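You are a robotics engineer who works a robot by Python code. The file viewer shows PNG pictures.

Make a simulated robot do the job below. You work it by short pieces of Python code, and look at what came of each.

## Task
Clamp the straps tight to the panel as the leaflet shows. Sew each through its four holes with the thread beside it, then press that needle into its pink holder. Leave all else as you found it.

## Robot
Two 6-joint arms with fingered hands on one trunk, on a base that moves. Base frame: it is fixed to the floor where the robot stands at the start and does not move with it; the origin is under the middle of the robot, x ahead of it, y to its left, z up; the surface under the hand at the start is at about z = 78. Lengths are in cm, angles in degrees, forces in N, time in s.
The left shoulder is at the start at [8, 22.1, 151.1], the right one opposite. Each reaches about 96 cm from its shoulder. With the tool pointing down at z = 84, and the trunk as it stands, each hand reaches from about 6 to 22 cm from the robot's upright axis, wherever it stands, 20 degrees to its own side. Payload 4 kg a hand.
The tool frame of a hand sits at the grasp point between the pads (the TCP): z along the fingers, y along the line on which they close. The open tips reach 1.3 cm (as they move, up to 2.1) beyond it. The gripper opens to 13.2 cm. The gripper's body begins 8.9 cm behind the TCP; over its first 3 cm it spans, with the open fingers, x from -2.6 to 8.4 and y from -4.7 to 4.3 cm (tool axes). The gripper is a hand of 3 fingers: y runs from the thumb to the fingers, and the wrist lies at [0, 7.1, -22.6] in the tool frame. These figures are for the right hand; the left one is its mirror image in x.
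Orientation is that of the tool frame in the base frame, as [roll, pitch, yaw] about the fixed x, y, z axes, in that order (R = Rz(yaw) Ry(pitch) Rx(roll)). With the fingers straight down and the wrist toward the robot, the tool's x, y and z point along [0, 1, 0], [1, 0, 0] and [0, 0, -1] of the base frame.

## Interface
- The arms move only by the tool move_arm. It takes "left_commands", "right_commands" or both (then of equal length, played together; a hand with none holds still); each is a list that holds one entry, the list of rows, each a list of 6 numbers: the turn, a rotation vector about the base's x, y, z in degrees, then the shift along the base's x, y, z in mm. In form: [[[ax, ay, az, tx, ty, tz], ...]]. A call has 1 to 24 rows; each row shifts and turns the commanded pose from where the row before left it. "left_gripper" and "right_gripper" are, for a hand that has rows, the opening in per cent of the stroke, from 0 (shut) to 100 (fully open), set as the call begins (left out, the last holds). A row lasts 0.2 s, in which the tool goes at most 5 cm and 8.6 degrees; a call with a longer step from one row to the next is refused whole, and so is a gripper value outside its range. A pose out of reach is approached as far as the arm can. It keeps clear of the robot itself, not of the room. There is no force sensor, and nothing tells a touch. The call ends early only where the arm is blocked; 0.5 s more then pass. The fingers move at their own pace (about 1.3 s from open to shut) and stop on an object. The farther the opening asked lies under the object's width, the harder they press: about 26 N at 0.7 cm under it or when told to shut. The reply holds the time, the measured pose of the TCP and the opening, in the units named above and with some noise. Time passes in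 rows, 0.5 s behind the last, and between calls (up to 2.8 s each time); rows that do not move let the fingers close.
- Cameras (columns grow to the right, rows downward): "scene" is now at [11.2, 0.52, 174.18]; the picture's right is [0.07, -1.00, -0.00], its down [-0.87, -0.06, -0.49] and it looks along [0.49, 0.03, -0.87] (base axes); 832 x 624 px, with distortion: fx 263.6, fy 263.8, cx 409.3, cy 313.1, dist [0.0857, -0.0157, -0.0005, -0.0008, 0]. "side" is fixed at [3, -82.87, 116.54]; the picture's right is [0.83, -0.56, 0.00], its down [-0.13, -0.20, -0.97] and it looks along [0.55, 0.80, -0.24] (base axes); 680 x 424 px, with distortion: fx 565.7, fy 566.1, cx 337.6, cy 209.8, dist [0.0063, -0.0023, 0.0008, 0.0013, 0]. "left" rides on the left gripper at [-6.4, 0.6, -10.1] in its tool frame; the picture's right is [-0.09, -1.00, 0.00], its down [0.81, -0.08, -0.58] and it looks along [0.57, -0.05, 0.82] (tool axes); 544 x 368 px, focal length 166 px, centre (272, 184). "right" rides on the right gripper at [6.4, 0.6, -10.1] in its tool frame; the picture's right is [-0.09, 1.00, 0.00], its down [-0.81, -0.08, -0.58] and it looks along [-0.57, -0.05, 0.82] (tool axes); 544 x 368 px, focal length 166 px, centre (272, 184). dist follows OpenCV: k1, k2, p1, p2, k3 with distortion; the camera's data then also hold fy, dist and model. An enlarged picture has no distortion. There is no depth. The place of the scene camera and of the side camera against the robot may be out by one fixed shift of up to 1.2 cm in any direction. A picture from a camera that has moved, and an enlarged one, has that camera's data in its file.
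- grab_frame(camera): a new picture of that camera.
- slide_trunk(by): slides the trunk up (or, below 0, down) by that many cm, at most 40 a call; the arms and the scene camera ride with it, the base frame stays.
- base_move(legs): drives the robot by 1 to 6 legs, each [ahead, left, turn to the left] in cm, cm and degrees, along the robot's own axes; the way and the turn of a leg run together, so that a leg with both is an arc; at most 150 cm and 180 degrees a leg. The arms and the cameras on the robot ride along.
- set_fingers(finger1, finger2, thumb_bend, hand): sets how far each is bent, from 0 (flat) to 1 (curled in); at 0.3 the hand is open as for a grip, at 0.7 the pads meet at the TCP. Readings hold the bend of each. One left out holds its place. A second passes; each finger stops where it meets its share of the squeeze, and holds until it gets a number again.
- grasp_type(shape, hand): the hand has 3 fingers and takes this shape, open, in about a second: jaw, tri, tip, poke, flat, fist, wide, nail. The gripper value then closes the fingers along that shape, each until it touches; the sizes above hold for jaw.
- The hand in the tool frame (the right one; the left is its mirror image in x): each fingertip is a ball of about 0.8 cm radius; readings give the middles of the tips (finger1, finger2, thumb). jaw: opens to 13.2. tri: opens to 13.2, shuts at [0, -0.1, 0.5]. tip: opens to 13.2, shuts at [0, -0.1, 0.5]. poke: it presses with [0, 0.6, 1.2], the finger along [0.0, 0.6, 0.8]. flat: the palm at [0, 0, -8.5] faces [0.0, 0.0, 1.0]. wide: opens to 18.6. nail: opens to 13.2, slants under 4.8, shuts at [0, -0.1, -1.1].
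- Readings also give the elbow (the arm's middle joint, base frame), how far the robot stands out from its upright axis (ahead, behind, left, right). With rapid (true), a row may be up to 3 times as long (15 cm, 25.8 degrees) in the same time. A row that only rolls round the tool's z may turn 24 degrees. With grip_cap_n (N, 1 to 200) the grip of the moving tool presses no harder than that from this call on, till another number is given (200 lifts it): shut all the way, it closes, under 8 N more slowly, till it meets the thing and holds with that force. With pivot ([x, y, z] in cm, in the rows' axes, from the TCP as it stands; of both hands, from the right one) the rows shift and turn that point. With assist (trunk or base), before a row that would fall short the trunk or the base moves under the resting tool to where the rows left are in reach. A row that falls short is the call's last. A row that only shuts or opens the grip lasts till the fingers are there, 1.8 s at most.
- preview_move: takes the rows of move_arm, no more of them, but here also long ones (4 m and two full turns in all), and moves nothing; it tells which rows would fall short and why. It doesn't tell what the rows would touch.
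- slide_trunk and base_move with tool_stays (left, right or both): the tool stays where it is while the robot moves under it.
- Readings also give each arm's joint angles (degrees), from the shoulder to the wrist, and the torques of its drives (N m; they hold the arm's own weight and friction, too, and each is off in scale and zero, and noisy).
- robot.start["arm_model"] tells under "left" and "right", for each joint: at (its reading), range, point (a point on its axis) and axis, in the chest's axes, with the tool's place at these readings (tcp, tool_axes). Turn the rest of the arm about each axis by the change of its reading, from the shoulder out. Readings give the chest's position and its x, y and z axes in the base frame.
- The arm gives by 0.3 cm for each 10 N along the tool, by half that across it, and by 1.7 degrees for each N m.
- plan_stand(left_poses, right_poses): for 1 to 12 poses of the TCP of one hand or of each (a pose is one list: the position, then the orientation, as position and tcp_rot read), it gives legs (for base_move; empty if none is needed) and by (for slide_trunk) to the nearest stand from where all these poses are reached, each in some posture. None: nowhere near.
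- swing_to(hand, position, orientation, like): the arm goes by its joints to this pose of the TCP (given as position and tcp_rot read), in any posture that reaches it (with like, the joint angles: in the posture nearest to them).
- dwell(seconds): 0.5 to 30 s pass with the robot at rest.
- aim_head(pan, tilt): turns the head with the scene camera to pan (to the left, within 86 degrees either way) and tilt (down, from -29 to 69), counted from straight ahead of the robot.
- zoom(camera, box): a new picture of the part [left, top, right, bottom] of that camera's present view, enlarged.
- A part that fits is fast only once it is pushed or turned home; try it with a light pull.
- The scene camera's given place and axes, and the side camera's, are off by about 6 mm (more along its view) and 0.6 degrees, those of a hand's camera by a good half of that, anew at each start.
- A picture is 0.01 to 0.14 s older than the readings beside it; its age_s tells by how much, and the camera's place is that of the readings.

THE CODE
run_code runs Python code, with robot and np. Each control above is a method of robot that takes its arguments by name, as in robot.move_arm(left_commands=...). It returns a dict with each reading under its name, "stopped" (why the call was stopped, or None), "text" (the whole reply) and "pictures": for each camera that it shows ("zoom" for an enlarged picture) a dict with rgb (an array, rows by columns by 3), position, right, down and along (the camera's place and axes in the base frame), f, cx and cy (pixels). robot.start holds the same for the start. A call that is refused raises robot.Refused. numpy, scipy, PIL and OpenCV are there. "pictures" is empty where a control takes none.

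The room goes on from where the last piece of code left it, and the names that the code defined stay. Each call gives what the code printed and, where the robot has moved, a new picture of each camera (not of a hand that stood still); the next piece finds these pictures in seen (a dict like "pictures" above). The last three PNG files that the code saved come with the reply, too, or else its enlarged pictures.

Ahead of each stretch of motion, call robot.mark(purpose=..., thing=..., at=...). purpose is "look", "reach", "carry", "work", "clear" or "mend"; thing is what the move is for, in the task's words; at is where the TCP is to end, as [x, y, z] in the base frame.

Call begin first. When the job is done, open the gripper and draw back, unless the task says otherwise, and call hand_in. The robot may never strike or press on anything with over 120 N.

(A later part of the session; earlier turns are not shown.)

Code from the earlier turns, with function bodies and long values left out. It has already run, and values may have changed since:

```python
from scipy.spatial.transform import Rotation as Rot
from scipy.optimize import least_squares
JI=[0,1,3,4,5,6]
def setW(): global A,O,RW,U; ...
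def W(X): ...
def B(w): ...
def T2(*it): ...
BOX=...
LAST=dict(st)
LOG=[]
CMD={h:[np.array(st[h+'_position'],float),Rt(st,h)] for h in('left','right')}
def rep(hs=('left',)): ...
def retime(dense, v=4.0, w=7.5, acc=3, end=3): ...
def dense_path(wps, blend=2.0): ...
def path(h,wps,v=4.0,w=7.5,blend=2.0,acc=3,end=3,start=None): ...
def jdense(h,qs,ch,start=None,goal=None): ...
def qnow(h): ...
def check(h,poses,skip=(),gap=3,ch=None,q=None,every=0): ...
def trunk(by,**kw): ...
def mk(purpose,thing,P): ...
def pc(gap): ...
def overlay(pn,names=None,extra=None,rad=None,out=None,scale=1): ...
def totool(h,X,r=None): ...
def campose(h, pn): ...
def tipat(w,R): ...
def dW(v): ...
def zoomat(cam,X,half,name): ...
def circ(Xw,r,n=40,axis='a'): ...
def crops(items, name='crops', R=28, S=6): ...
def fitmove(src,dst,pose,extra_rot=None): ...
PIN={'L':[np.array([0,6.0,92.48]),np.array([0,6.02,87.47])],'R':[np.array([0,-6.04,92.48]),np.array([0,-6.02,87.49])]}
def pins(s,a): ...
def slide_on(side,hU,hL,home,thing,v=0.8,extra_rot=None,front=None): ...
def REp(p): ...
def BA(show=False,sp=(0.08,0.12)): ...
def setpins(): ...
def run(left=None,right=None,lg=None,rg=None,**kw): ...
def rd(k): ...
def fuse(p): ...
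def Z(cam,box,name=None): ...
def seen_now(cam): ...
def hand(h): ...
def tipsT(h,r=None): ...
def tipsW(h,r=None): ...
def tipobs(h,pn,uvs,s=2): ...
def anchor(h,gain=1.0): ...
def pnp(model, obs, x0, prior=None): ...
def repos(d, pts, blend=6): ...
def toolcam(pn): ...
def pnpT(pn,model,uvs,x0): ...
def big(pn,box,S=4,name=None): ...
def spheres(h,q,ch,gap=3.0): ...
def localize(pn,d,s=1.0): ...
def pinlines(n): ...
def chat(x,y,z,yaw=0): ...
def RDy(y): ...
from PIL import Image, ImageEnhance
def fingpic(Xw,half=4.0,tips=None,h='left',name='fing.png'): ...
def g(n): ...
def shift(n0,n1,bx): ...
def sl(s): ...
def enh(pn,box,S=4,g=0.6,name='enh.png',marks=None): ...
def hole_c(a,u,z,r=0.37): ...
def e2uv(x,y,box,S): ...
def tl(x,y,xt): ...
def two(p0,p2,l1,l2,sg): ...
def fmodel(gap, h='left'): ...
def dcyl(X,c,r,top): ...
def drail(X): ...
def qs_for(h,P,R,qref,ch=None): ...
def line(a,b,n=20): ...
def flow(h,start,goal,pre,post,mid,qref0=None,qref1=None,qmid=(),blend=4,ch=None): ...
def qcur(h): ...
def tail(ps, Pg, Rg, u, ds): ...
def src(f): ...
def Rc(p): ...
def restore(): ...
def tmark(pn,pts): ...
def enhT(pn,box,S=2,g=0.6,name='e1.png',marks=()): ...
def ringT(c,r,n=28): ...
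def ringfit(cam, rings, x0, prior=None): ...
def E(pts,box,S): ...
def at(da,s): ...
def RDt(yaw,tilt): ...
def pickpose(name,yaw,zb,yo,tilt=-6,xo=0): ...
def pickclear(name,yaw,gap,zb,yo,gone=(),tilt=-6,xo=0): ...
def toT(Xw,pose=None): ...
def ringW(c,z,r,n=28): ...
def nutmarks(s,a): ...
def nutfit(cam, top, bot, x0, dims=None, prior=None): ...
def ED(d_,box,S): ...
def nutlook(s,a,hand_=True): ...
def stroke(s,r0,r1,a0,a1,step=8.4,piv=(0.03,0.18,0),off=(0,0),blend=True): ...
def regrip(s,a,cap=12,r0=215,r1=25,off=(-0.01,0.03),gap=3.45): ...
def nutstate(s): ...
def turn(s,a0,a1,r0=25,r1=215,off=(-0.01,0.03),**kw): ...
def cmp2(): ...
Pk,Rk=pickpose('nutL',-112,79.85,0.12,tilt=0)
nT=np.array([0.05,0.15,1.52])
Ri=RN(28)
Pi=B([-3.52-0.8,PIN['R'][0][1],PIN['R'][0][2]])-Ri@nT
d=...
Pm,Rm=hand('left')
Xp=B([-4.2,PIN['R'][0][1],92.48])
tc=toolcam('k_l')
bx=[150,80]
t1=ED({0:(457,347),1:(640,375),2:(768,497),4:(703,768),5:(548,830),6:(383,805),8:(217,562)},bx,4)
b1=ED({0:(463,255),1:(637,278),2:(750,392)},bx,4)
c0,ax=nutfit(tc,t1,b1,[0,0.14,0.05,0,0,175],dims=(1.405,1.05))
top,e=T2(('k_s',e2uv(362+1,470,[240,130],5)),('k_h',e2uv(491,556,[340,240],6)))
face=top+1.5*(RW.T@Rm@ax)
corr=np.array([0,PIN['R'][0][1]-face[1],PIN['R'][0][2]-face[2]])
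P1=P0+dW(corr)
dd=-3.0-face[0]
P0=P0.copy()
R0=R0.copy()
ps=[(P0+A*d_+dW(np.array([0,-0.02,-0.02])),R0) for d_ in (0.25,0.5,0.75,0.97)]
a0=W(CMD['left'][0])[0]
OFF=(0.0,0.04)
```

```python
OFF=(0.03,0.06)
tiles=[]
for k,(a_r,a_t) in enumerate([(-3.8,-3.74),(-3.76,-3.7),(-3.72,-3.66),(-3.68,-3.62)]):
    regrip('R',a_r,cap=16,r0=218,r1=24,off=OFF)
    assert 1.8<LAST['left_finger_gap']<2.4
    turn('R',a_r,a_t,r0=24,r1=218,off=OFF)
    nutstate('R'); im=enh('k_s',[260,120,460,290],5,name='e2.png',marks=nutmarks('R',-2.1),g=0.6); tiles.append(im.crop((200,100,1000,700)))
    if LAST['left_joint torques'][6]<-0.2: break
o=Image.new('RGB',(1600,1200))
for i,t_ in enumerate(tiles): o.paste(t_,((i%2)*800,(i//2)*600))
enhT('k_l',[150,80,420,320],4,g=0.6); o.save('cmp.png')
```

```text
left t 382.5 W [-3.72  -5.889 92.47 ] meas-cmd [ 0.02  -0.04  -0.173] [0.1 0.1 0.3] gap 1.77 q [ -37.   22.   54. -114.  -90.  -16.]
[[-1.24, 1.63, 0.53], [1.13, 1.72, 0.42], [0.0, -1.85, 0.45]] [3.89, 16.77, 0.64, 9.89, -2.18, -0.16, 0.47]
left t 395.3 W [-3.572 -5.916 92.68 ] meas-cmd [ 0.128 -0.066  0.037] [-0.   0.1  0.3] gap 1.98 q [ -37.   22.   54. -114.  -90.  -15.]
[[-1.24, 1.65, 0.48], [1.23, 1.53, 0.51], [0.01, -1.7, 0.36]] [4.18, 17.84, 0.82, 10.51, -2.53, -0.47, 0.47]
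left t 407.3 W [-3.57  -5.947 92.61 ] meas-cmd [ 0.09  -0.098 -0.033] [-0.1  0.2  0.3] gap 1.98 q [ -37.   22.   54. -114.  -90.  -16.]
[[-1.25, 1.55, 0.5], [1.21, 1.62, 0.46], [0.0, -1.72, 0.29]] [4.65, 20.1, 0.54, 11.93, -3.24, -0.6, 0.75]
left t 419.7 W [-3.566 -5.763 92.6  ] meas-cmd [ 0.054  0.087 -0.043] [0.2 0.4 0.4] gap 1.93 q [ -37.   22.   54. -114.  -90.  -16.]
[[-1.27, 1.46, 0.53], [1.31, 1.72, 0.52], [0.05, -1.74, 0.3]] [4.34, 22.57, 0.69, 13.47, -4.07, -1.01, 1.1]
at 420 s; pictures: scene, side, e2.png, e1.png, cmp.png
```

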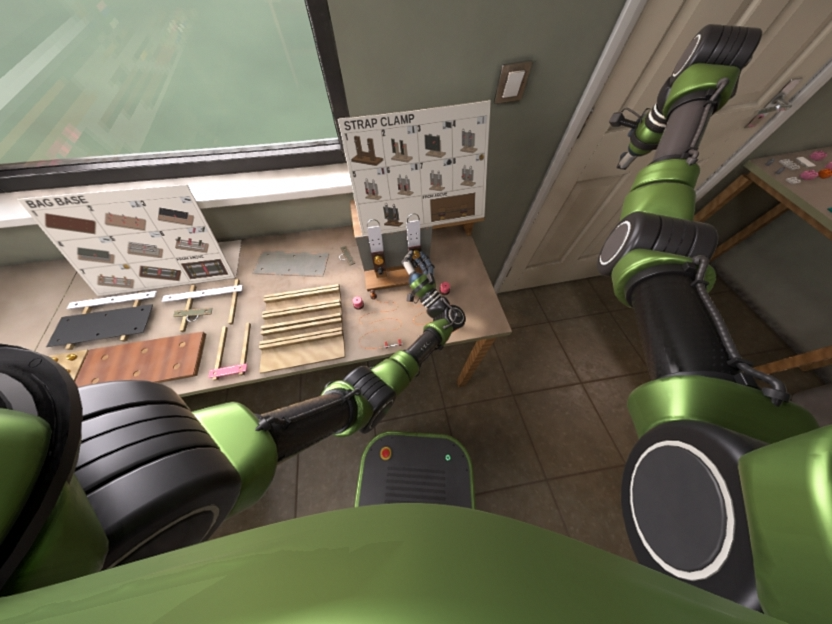

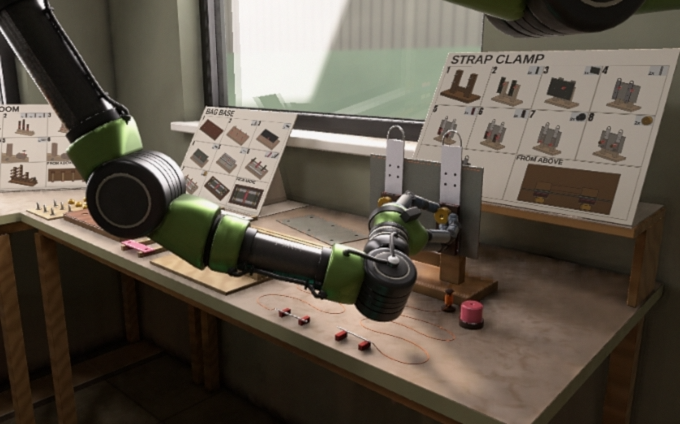

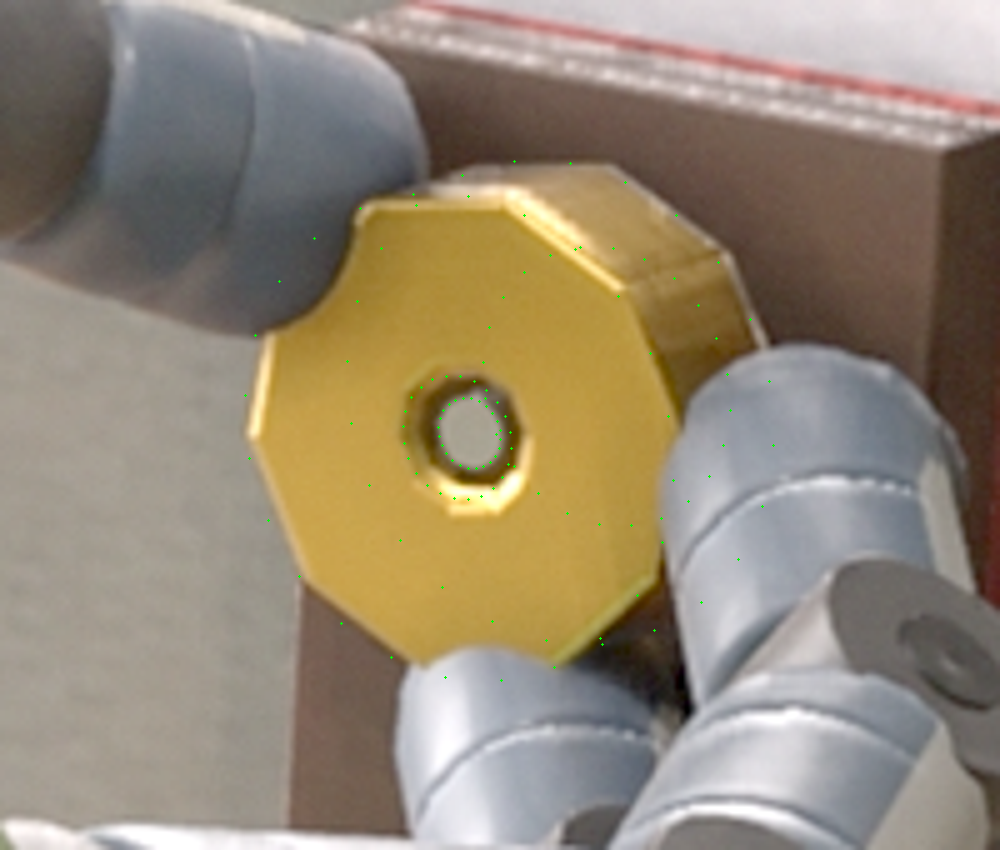

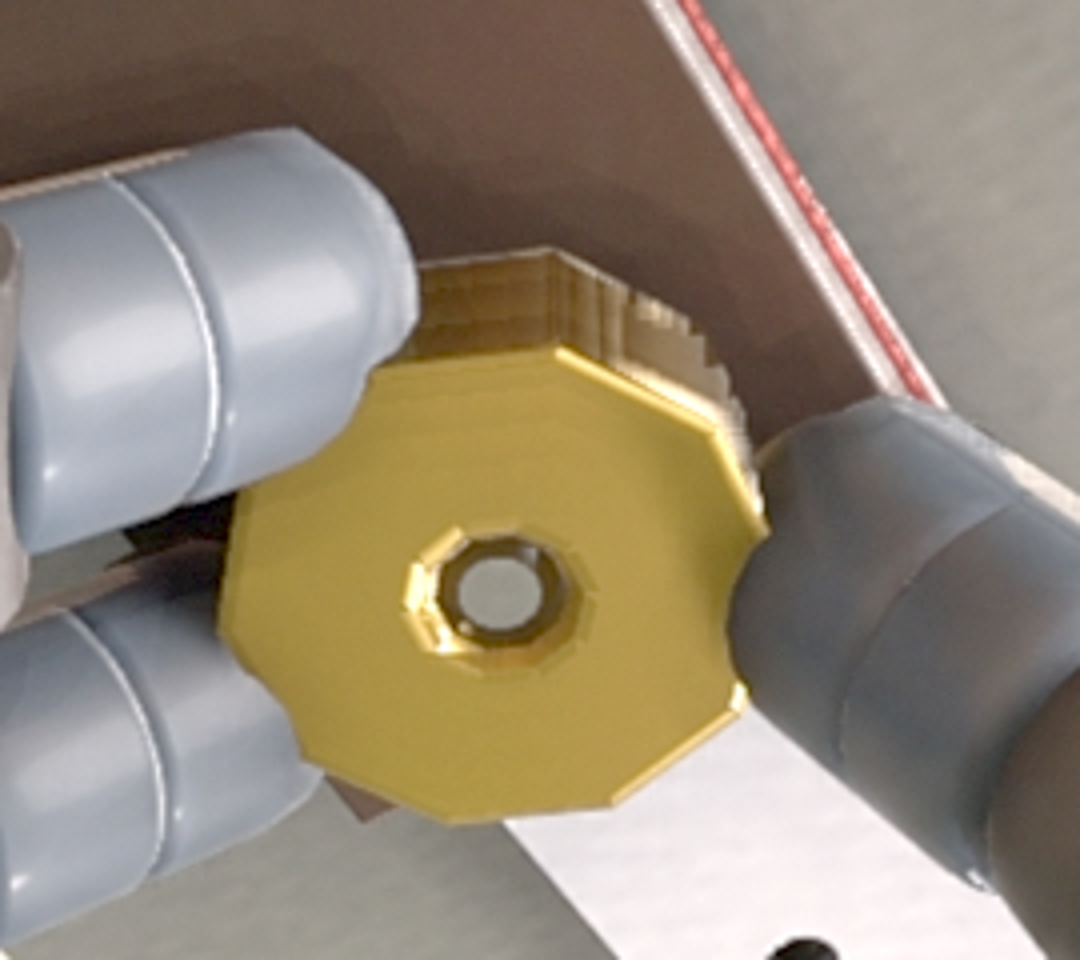

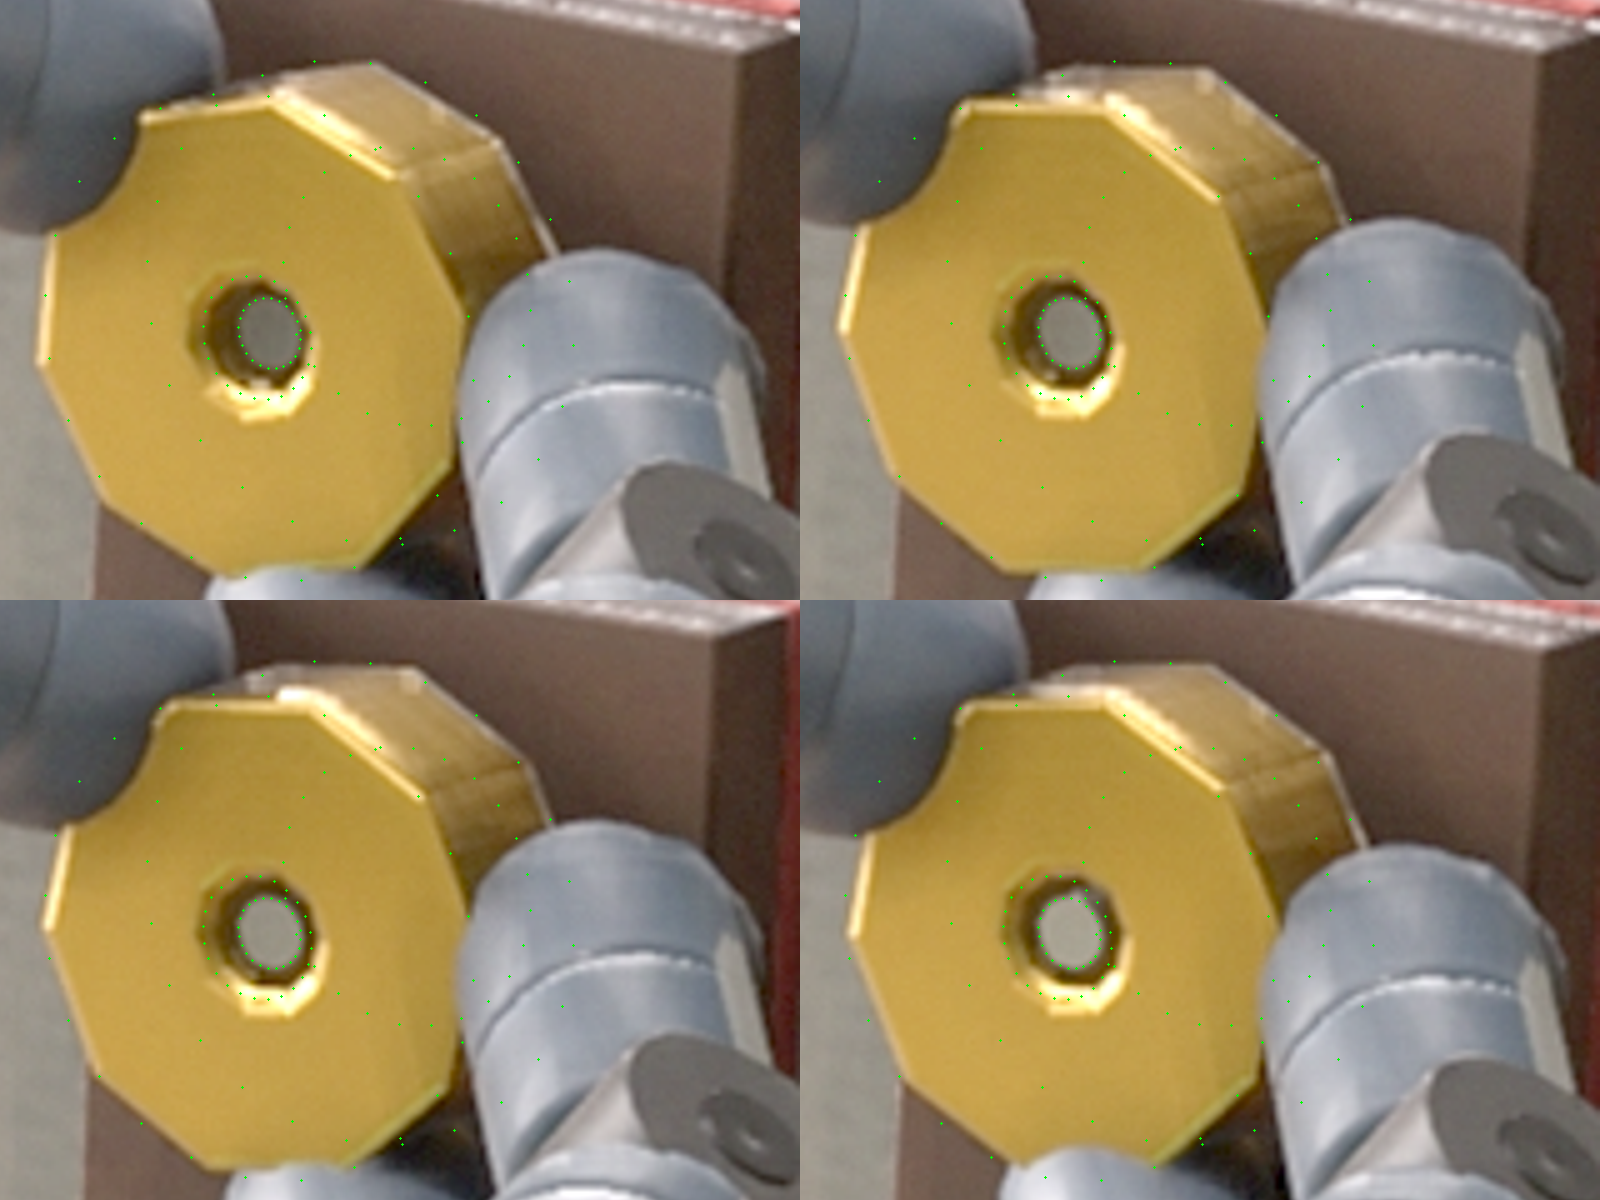

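```python
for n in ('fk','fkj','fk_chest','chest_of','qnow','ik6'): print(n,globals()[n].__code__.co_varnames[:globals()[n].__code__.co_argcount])
print(JI); am=robot.start['arm_model']['left']; print(am)
```

```text
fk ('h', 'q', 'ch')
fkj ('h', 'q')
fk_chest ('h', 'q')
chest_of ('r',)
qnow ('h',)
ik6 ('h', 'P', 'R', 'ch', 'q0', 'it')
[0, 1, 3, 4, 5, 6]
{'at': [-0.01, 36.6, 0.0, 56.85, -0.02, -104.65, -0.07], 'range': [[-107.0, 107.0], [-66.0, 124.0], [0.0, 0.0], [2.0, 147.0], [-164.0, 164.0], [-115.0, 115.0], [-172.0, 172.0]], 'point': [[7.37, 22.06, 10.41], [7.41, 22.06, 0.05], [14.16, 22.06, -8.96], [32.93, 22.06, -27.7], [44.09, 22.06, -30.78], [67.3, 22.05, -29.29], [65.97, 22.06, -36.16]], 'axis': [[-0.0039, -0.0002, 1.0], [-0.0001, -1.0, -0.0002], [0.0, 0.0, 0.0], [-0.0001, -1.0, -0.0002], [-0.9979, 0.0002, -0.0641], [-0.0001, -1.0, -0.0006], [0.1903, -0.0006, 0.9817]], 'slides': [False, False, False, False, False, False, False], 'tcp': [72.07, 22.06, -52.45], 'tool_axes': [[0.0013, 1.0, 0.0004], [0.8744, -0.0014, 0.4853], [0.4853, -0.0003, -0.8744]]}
at 420 s; pictures: none, as the robot has not moved
```

```python
def wrist_axes(h,q6):
    am=robot.start['arm_model'][h]; R=np.eye(3); axes=[]
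    for j,qq in zip(JI,q6):
        a=R@np.array(am['axis'][j]); a/=np.linalg.norm(a); axes.append(a); R=Rot.from_rotvec(a*np.radians(qq-am['at'][j])).as_matrix()@R
    return np.array(axes),R@np.array(am['tool_axes']).T
def feats(h,r):
    q=np.array(r[h+'_joint angles'])[JI]; ax,Rt_=wrist_axes(h,q); g=np.array([0,0,1.])
    return ax,Rt_,[[ax[j]@np.cross(Rt_[:,k],g) for k in range(3)]+[1] for j in (3,4,5)]
free=[r for r in LOG if 'left_joint torques' in r and (r['t']<185 or r['left_finger_gap']>3.3)]
Xs=np.array([feats('left',r)[2] for r in free]); Ys=np.array([r['left_joint torques'][4:] for r in free])
GF=[]
for j in range(3):
    s=least_squares(lambda c:np.r_[Xs[:,j]@c-Ys[:,j],c*0.01],np.zeros(4),loss='cauchy',f_scale=0.1); GF.append(s.x); print(np.round(s.x,2),np.median(np.abs(s.fun[:-4])).round(3),len(free))
def wrench(r,h='left'):
    ax,Rt_,X=feats(h,r); dt=np.array([r[h+'_joint torques'][4+j]-np.dot(X[j],GF[j]) for j in range(3)])
    M=Rt_.T@np.linalg.solve(ax[3:],dt)   # moment that the wrist exerts, tool frame
    return np.round([M[1]/0.231,M[2]-0.3*M[1]],2),np.round(M,2)
for r in LOG:
    if r['t']>276 and 'left_joint torques' in r and r['left_joint angles'][4]<-100: print(r['t'],wrench(r))
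```

```text
[-0.1  -0.52  0.9  -0.2 ] 0.046 104
[ 0.03 -0.53  0.85  0.04] 0.067 104
[ 0.01  0.14  0.11 -0.11] 0.028 104
281.4 (array([-0.66, -0.02]), array([-0.06, -0.15, -0.06]))
292.7 (array([-1.13,  0.12]), array([ 0.35, -0.26,  0.04]))
304.9 (array([-0.14, -0.07]), array([ 0.11, -0.03, -0.08]))
316.6 (array([0.35, 0.01]), array([1.32, 0.08, 0.03]))
328.4 (array([0.74, 0.02]), array([0.84, 0.17, 0.07]))
340.7 (array([-2.42,  0.11]), array([ 1.33, -0.56, -0.06]))
346.7 (array([-3.37,  0.23]), array([ 0.52, -0.78, -0.01]))
347.7 (array([-4.14,  0.23]), array([ 0.13, -0.96, -0.05]))
371.3 (array([3.79, 0.06]), array([-0.35,  0.88,  0.33]))
382.5 (array([ 4.52, -0.  ]), array([0.18, 1.04, 0.31]))
395.3 (array([5.36, 0.1 ]), array([0.57, 1.24, 0.47]))
407.3 (array([8.28, 0.1 ]), array([0.89, 1.91, 0.67]))
419.7 (array([11.51,  0.04]), array([1.52, 2.66, 0.84]))
at 420 s; pictures: none, as the robot has not moved
```

```python
OFF=(0.08,-0.03)
regrip('R',-3.7,cap=26,r0=218,r1=24,off=OFF); rep(); print(wrench(LAST))
tiles=[]
def nutphase():
    Z('left',[222,115,322,215],'k_l'); enhT('k_l',[150,80,420,320],2,g=0.6,name='t.png'); return Image.open('t.png').copy()
tiles.append(nutphase())
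for r0,r1 in ((24,130),(130,180),(180,218)):
    turn('R',-3.68,-3.68,r0=r0,r1=r1,off=OFF); print(wrench(LAST)); tiles.append(nutphase())
nutstate('R'); enh('k_s',[260,120,460,290],5,name='e2.png',marks=nutmarks('R',-2.1),g=0.6)
o=Image.new('RGB',(1080,960))
for i,t_ in enumerate(tiles): o.paste(t_,((i%2)*540,(i//2)*480))
o.save('cmp.png')
```

```text
left t 425.5 W [-3.639 -6.146 92.56 ] meas-cmd [ 0.061 -0.01   0.14 ] [ 0.1 -0.1 -0.2] gap 1.8 q [-26.   5.  89.  -6. -19.  78.]
(array([ 0.2 , -0.02]), array([-0.34,  0.05, -0.01]))
left t 428.8 W [-3.728 -5.919 92.47 ] meas-cmd [-0.048 -0.052  0.161] [ 0.3  0.2 -0.3] gap 1.8 q [-36.  17.  78. -59. -82.  32.]
[[-1.12, 1.38, 0.45], [1.23, 1.65, 0.43], [0.0, -1.79, 0.35]] [5.52, 14.42, 0.9, 10.07, -2.19, -0.57, 0.52]
(array([6.32, 0.11]), array([0.04, 1.46, 0.55]))
left t 430.5 W [-3.555 -6.012 92.46 ] meas-cmd [ 0.125 -0.233  0.024] [-0.   0.5  0.2] gap 1.84 q [-38.  22.  62. -89. -92.   6.]
[[-1.12, 1.38, 0.45], [1.23, 1.65, 0.43], [-0.01, -1.68, 0.37]] [4.87, 16.79, 0.41, 10.48, -2.75, -1.21, 0.54]
(array([6.71, 0.22]), array([0.97, 1.55, 0.69]))
left t 432.1 W [-3.549 -5.777 92.62 ] meas-cmd [0.131 0.022 0.067] [0.1 0.2 0.5] gap 1.84 q [ -37.   22.   54. -114.  -91.  -16.]
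[[-1.29, 1.44, 0.52], [1.2, 1.72, 0.5], [-0.01, -1.68, 0.37]] [4.61, 16.59, 0.7, 10.15, -2.67, -1.2, 0.31]
(array([4.71, 0.23]), array([1.31, 1.09, 0.56]))
at 432 s; pictures: scene, side, k_l.png, e2.png, cmp.png
```

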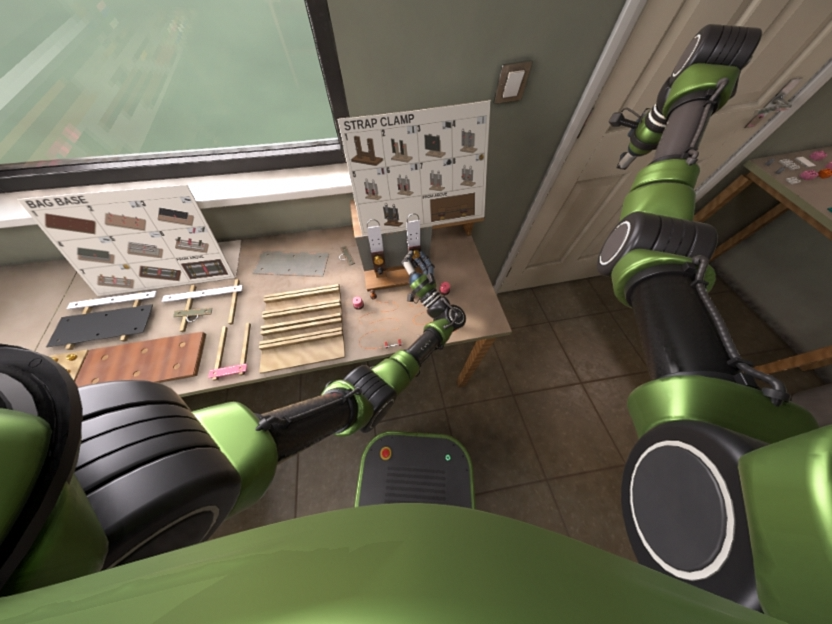

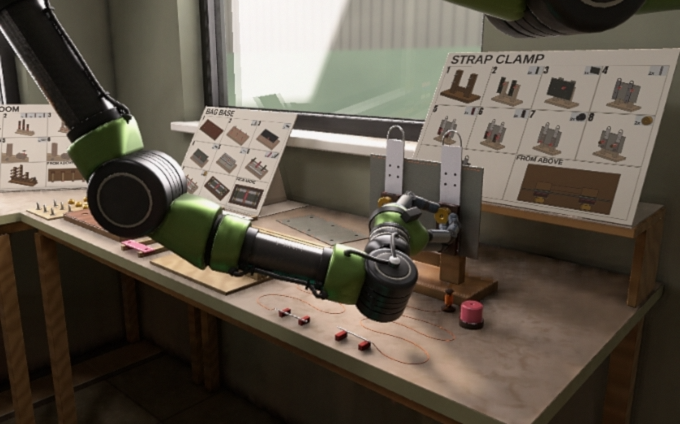

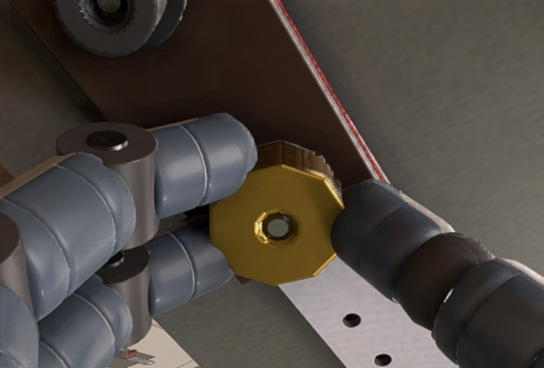

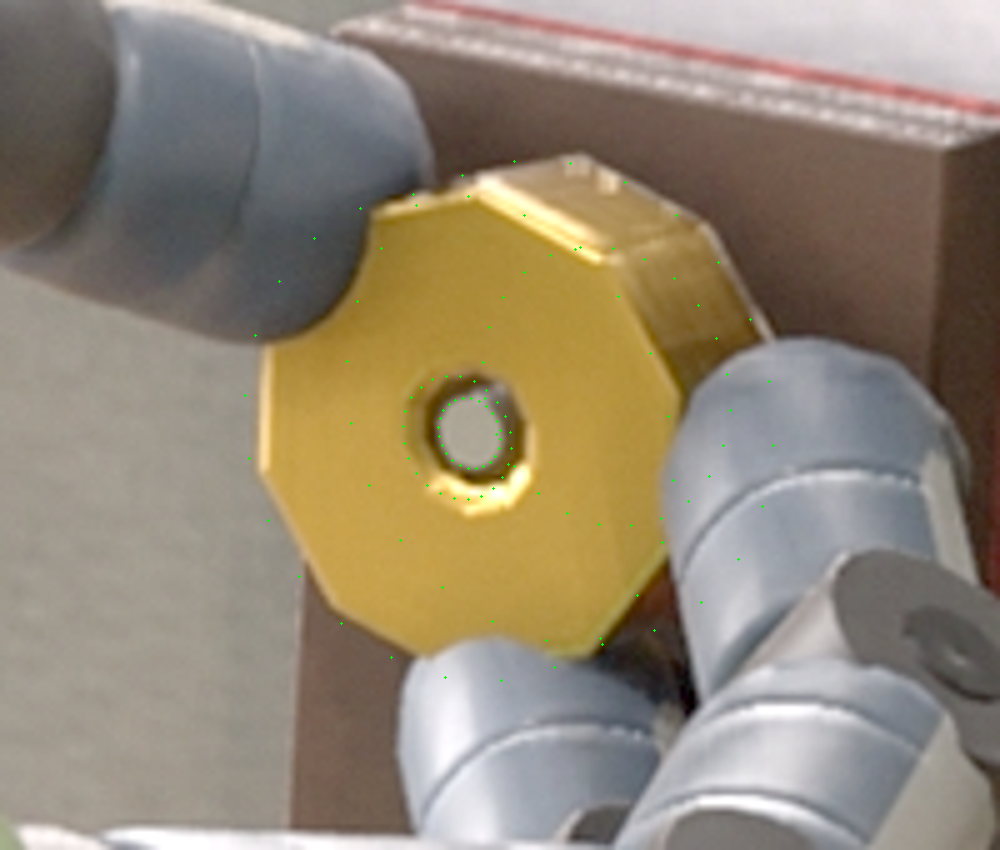

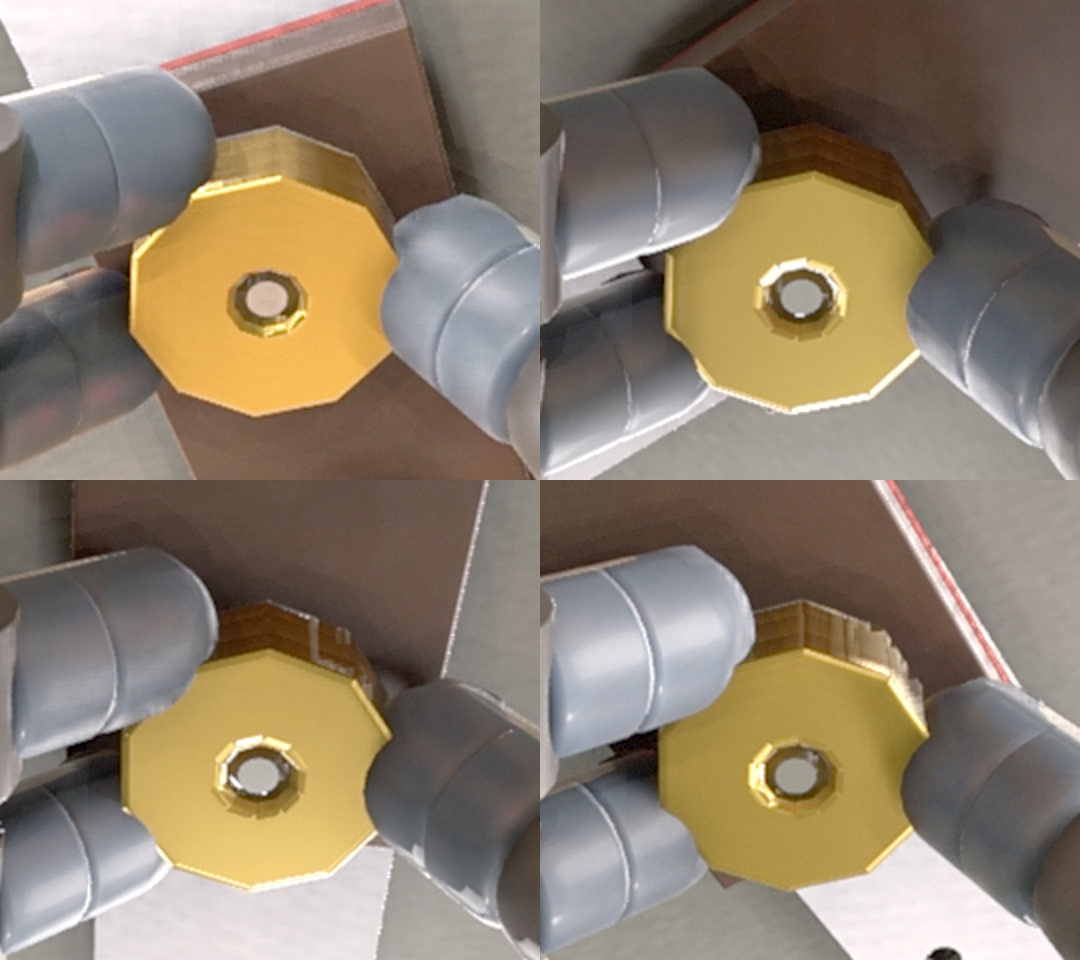

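```python
OFF=(0.12,-0.1)
regrip('R',-3.68,cap=26,r0=218,r1=118,off=OFF); rep(); print(wrench(LAST))
def nutscene():
    zoomat('scene',B([-4.2,PIN['R'][0][1],92.48]),4.5,'k_h'); return enh('k_h',[350,240,485,360],4,name='t.png',marks=nutmarks('R',-2.0)[:2],g=0.6)
tiles=[nutphase()]; t2=[nutscene()]
for r0,r1 in ((118,143),(143,168),(168,193)):
    turn('R',-3.68,-3.68,r0=r0,r1=r1,off=OFF); print(wrench(LAST)); tiles.append(nutphase()); t2.append(nutscene())
    if wrench(LAST)[0][1]>0.5: break
for nm,T_ in (('cmp.png',tiles),('cmp2.png',t2)):
    o=Image.new('RGB',(1080,960))
    for i,t_ in enumerate(T_): o.paste(t_,((i%2)*540,(i//2)*480))
    o.save(nm)
```

```text
left t 436.7 W [-3.565 -5.969 92.29 ] meas-cmd [ 0.115 -0.107  0.067] [ 0.5  0.5 -0. ] gap 1.86 q [-35.  15.  81. -52. -78.  38.]
(array([ 0.5 , -0.03]), array([-0.36,  0.12,  0.  ]))
left t 438.1 W [-3.582 -5.872 92.34 ] meas-cmd [ 0.098 -0.078  0.076] [-0.1  0.5  0.1] gap 1.82 q [-37.  18.  74. -67. -86.  26.]
[[-1.2, 1.61, 0.49], [1.09, 1.52, 0.5], [0.05, -1.64, 0.36]] [2.07, 16.52, 0.73, 9.53, -1.66, 1.05, -0.19]
(array([-0.34,  0.24]), array([-1.03, -0.08,  0.22]))
left t 439.4 W [-3.645 -5.918 92.58 ] meas-cmd [ 0.035 -0.168  0.251] [-0.4  0.5  0.3] gap 1.82 q [-38.  21.  66. -82. -90.  13.]
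[[-1.2, 1.61, 0.49], [1.09, 1.52, 0.5], [0.05, -1.64, 0.36]] [3.32, 14.66, 0.77, 8.07, -1.59, -0.08, -0.05]
(array([0.98, 0.27]), array([-0.  ,  0.23,  0.34]))
left t 440.6 W [-3.636 -5.879 92.76 ] meas-cmd [ 0.044 -0.142  0.353] [-0.5  0.5  0.4] gap 1.82 q [-38.  22.  59. -98. -92.  -1.]
[[-1.2, 1.61, 0.49], [1.09, 1.52, 0.5], [0.05, -1.64, 0.36]] [3.61, 13.21, 0.62, 7.6, -1.47, -0.2, -0.21]
(array([0.07, 0.37]), array([0.08, 0.02, 0.37]))
at 441 s; pictures: scene, left, side, t.png, cmp.png, cmp2.png
```

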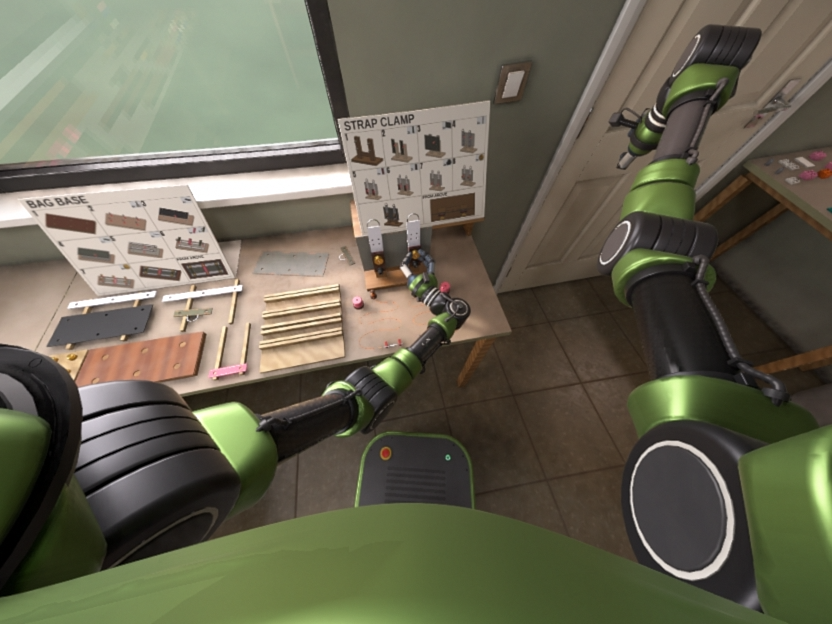

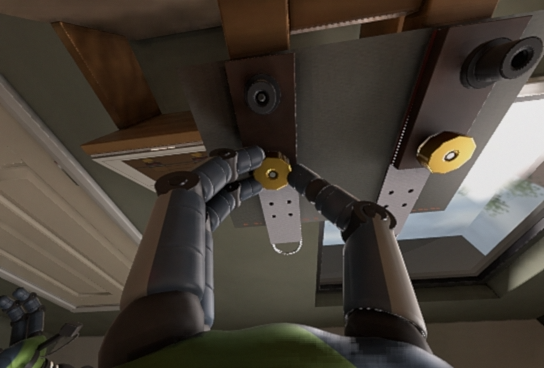

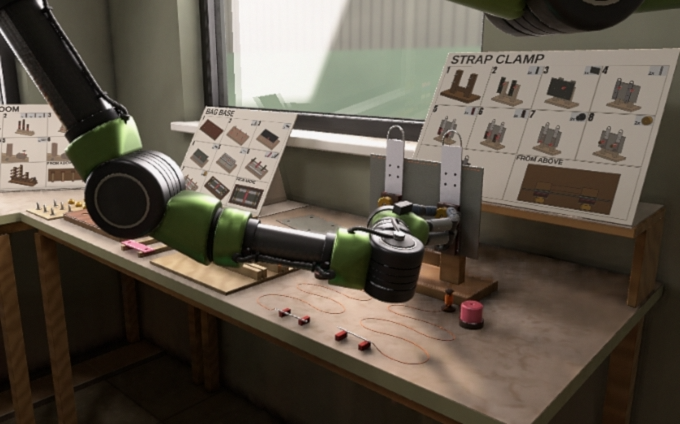

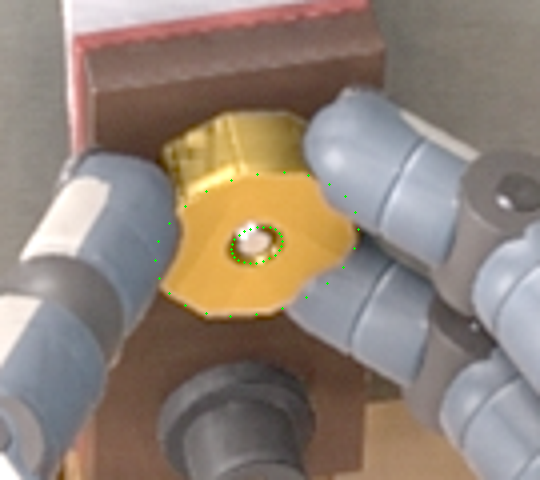

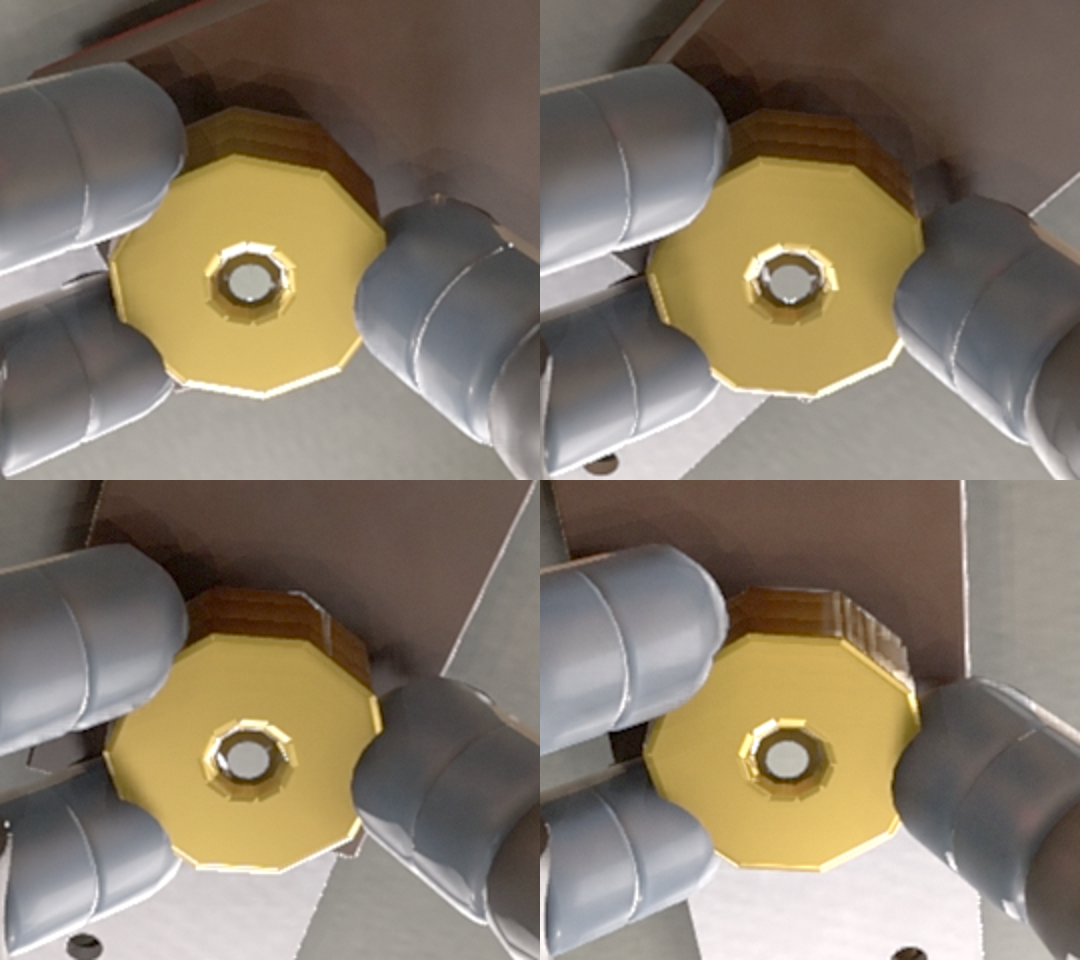

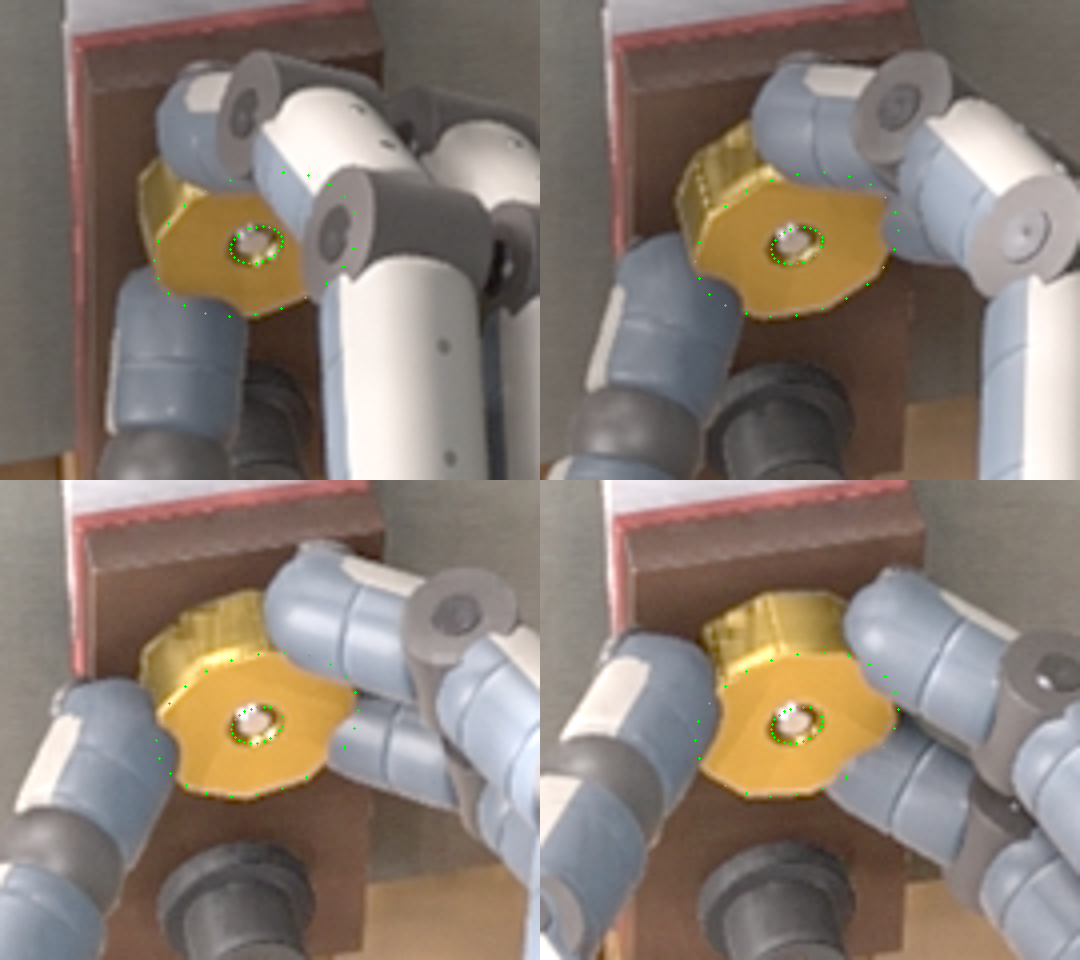

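```python
import inspect
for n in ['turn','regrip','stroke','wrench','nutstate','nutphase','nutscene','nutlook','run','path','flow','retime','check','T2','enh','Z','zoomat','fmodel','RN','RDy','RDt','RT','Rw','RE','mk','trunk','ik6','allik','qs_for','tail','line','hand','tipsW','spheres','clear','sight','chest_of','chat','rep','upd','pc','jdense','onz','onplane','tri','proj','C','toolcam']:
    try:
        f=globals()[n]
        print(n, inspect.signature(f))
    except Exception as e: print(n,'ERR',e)
print(LAST.keys())
print(wrench(LAST))
print(OFF)
print(BOX)
```

```text
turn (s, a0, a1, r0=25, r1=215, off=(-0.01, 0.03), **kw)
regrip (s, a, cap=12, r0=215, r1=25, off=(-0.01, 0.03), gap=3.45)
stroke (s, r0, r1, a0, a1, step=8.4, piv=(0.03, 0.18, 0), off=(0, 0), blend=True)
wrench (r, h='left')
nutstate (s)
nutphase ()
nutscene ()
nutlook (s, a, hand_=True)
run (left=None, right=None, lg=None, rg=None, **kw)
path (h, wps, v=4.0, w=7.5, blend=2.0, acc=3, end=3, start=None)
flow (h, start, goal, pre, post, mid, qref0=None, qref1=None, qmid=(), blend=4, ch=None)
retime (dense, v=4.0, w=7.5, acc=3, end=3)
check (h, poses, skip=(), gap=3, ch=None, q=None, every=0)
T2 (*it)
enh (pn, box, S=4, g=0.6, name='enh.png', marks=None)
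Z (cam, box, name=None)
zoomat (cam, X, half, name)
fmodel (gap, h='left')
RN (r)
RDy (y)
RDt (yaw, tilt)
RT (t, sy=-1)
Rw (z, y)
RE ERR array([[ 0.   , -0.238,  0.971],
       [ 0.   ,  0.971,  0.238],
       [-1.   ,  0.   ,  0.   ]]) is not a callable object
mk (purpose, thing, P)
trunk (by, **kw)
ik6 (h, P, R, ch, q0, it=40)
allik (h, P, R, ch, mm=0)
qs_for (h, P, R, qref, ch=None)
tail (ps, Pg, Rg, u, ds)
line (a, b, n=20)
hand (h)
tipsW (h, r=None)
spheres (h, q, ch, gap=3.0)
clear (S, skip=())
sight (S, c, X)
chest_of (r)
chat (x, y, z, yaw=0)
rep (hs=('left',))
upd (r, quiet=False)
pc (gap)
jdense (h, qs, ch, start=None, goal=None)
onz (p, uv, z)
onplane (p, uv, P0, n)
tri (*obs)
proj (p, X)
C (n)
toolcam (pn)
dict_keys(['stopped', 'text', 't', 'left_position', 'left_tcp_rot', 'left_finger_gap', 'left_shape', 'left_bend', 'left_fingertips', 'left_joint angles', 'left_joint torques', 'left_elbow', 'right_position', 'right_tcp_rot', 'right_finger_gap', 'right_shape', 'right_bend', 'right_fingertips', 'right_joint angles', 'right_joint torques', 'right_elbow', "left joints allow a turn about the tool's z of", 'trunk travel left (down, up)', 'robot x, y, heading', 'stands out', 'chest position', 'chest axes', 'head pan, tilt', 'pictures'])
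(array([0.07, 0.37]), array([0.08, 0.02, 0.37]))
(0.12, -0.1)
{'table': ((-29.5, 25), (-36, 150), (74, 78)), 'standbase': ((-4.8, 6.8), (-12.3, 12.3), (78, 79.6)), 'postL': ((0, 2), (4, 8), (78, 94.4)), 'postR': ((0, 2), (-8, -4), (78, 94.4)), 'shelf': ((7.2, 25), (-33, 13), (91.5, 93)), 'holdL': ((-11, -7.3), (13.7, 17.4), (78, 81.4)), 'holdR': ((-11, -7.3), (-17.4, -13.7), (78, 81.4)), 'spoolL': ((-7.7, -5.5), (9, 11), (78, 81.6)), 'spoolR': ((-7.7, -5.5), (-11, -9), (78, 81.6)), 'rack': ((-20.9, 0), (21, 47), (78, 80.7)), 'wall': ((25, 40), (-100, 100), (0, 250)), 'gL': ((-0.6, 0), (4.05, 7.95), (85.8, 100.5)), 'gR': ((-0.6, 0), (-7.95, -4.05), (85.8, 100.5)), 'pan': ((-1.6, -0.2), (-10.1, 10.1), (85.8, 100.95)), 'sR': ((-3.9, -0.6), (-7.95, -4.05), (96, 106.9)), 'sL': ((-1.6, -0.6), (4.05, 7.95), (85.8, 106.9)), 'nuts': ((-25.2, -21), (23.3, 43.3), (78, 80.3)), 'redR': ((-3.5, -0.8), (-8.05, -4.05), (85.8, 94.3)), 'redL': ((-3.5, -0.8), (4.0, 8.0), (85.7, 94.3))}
at 441 s; pictures: none, as the robot has not moved
```

```python
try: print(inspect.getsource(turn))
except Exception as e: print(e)
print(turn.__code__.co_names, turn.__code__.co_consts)
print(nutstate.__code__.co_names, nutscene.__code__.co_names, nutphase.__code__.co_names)
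print(W(CMD['left'][0]))
mk('work','right brass nut',CMD['left'][0])
turn('R',-3.68,-3.675,193,216,off=OFF)
print(wrench(LAST))
nutstate('R')
```

```text
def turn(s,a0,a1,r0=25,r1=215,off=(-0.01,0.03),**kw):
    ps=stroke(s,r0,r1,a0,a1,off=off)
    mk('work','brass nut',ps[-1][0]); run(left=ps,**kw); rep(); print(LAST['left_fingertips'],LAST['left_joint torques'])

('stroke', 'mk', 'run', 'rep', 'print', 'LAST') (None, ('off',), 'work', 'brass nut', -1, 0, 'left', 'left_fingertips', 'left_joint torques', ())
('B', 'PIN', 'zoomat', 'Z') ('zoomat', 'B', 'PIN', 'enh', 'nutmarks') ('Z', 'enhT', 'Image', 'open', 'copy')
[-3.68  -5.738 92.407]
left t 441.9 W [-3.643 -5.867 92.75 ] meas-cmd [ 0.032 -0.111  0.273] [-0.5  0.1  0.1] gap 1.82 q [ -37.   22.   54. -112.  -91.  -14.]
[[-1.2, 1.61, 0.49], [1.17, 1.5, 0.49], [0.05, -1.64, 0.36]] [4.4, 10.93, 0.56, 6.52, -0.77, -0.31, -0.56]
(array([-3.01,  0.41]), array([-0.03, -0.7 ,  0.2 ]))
at 442 s; pictures: scene, left, side, k_s.png, k_l.png
```

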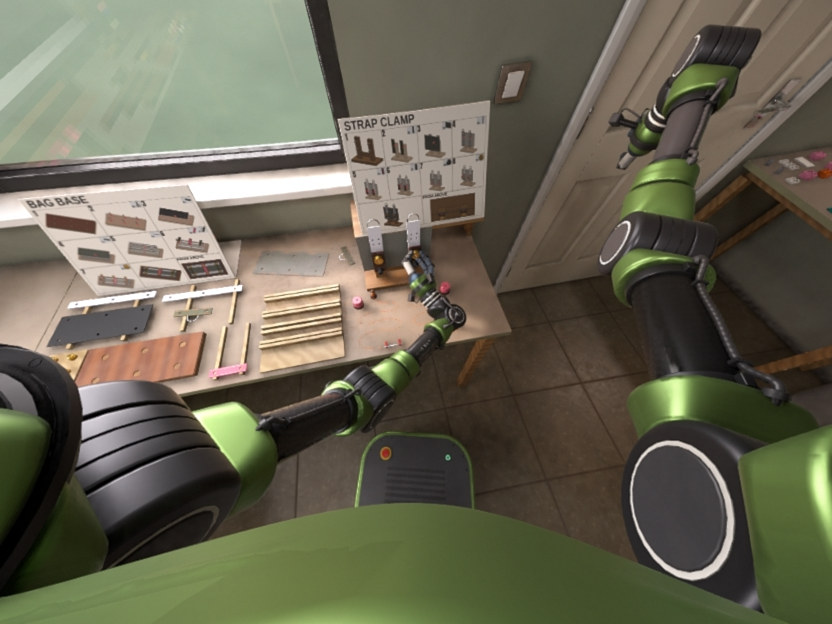

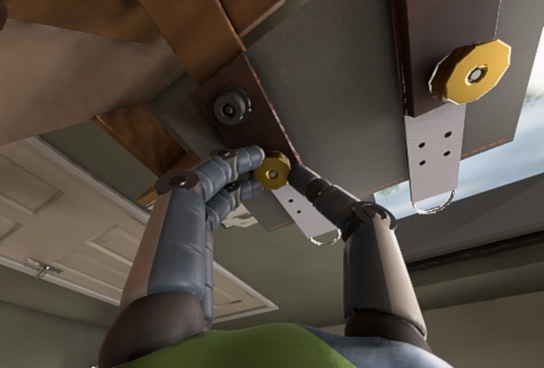

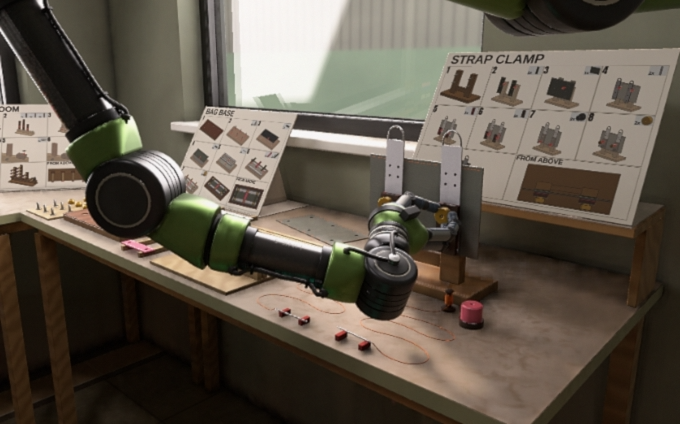

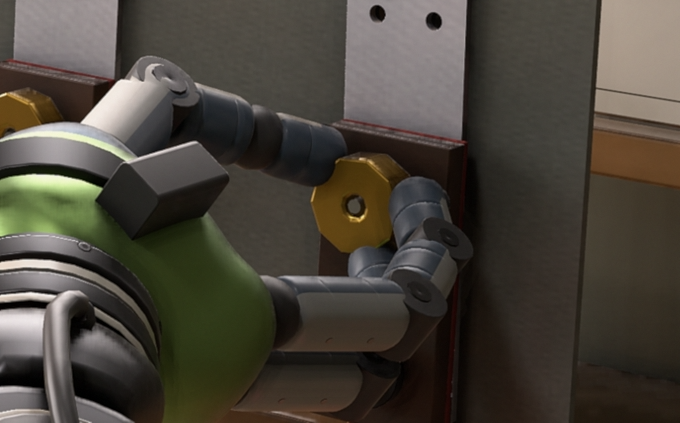

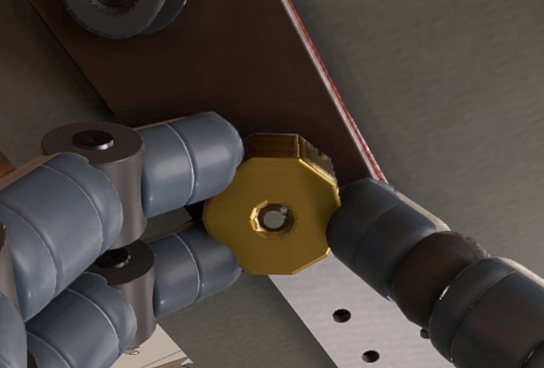

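```python
nutphase()
```

```text
at 442 s; pictures: k_l.png, t.png
```

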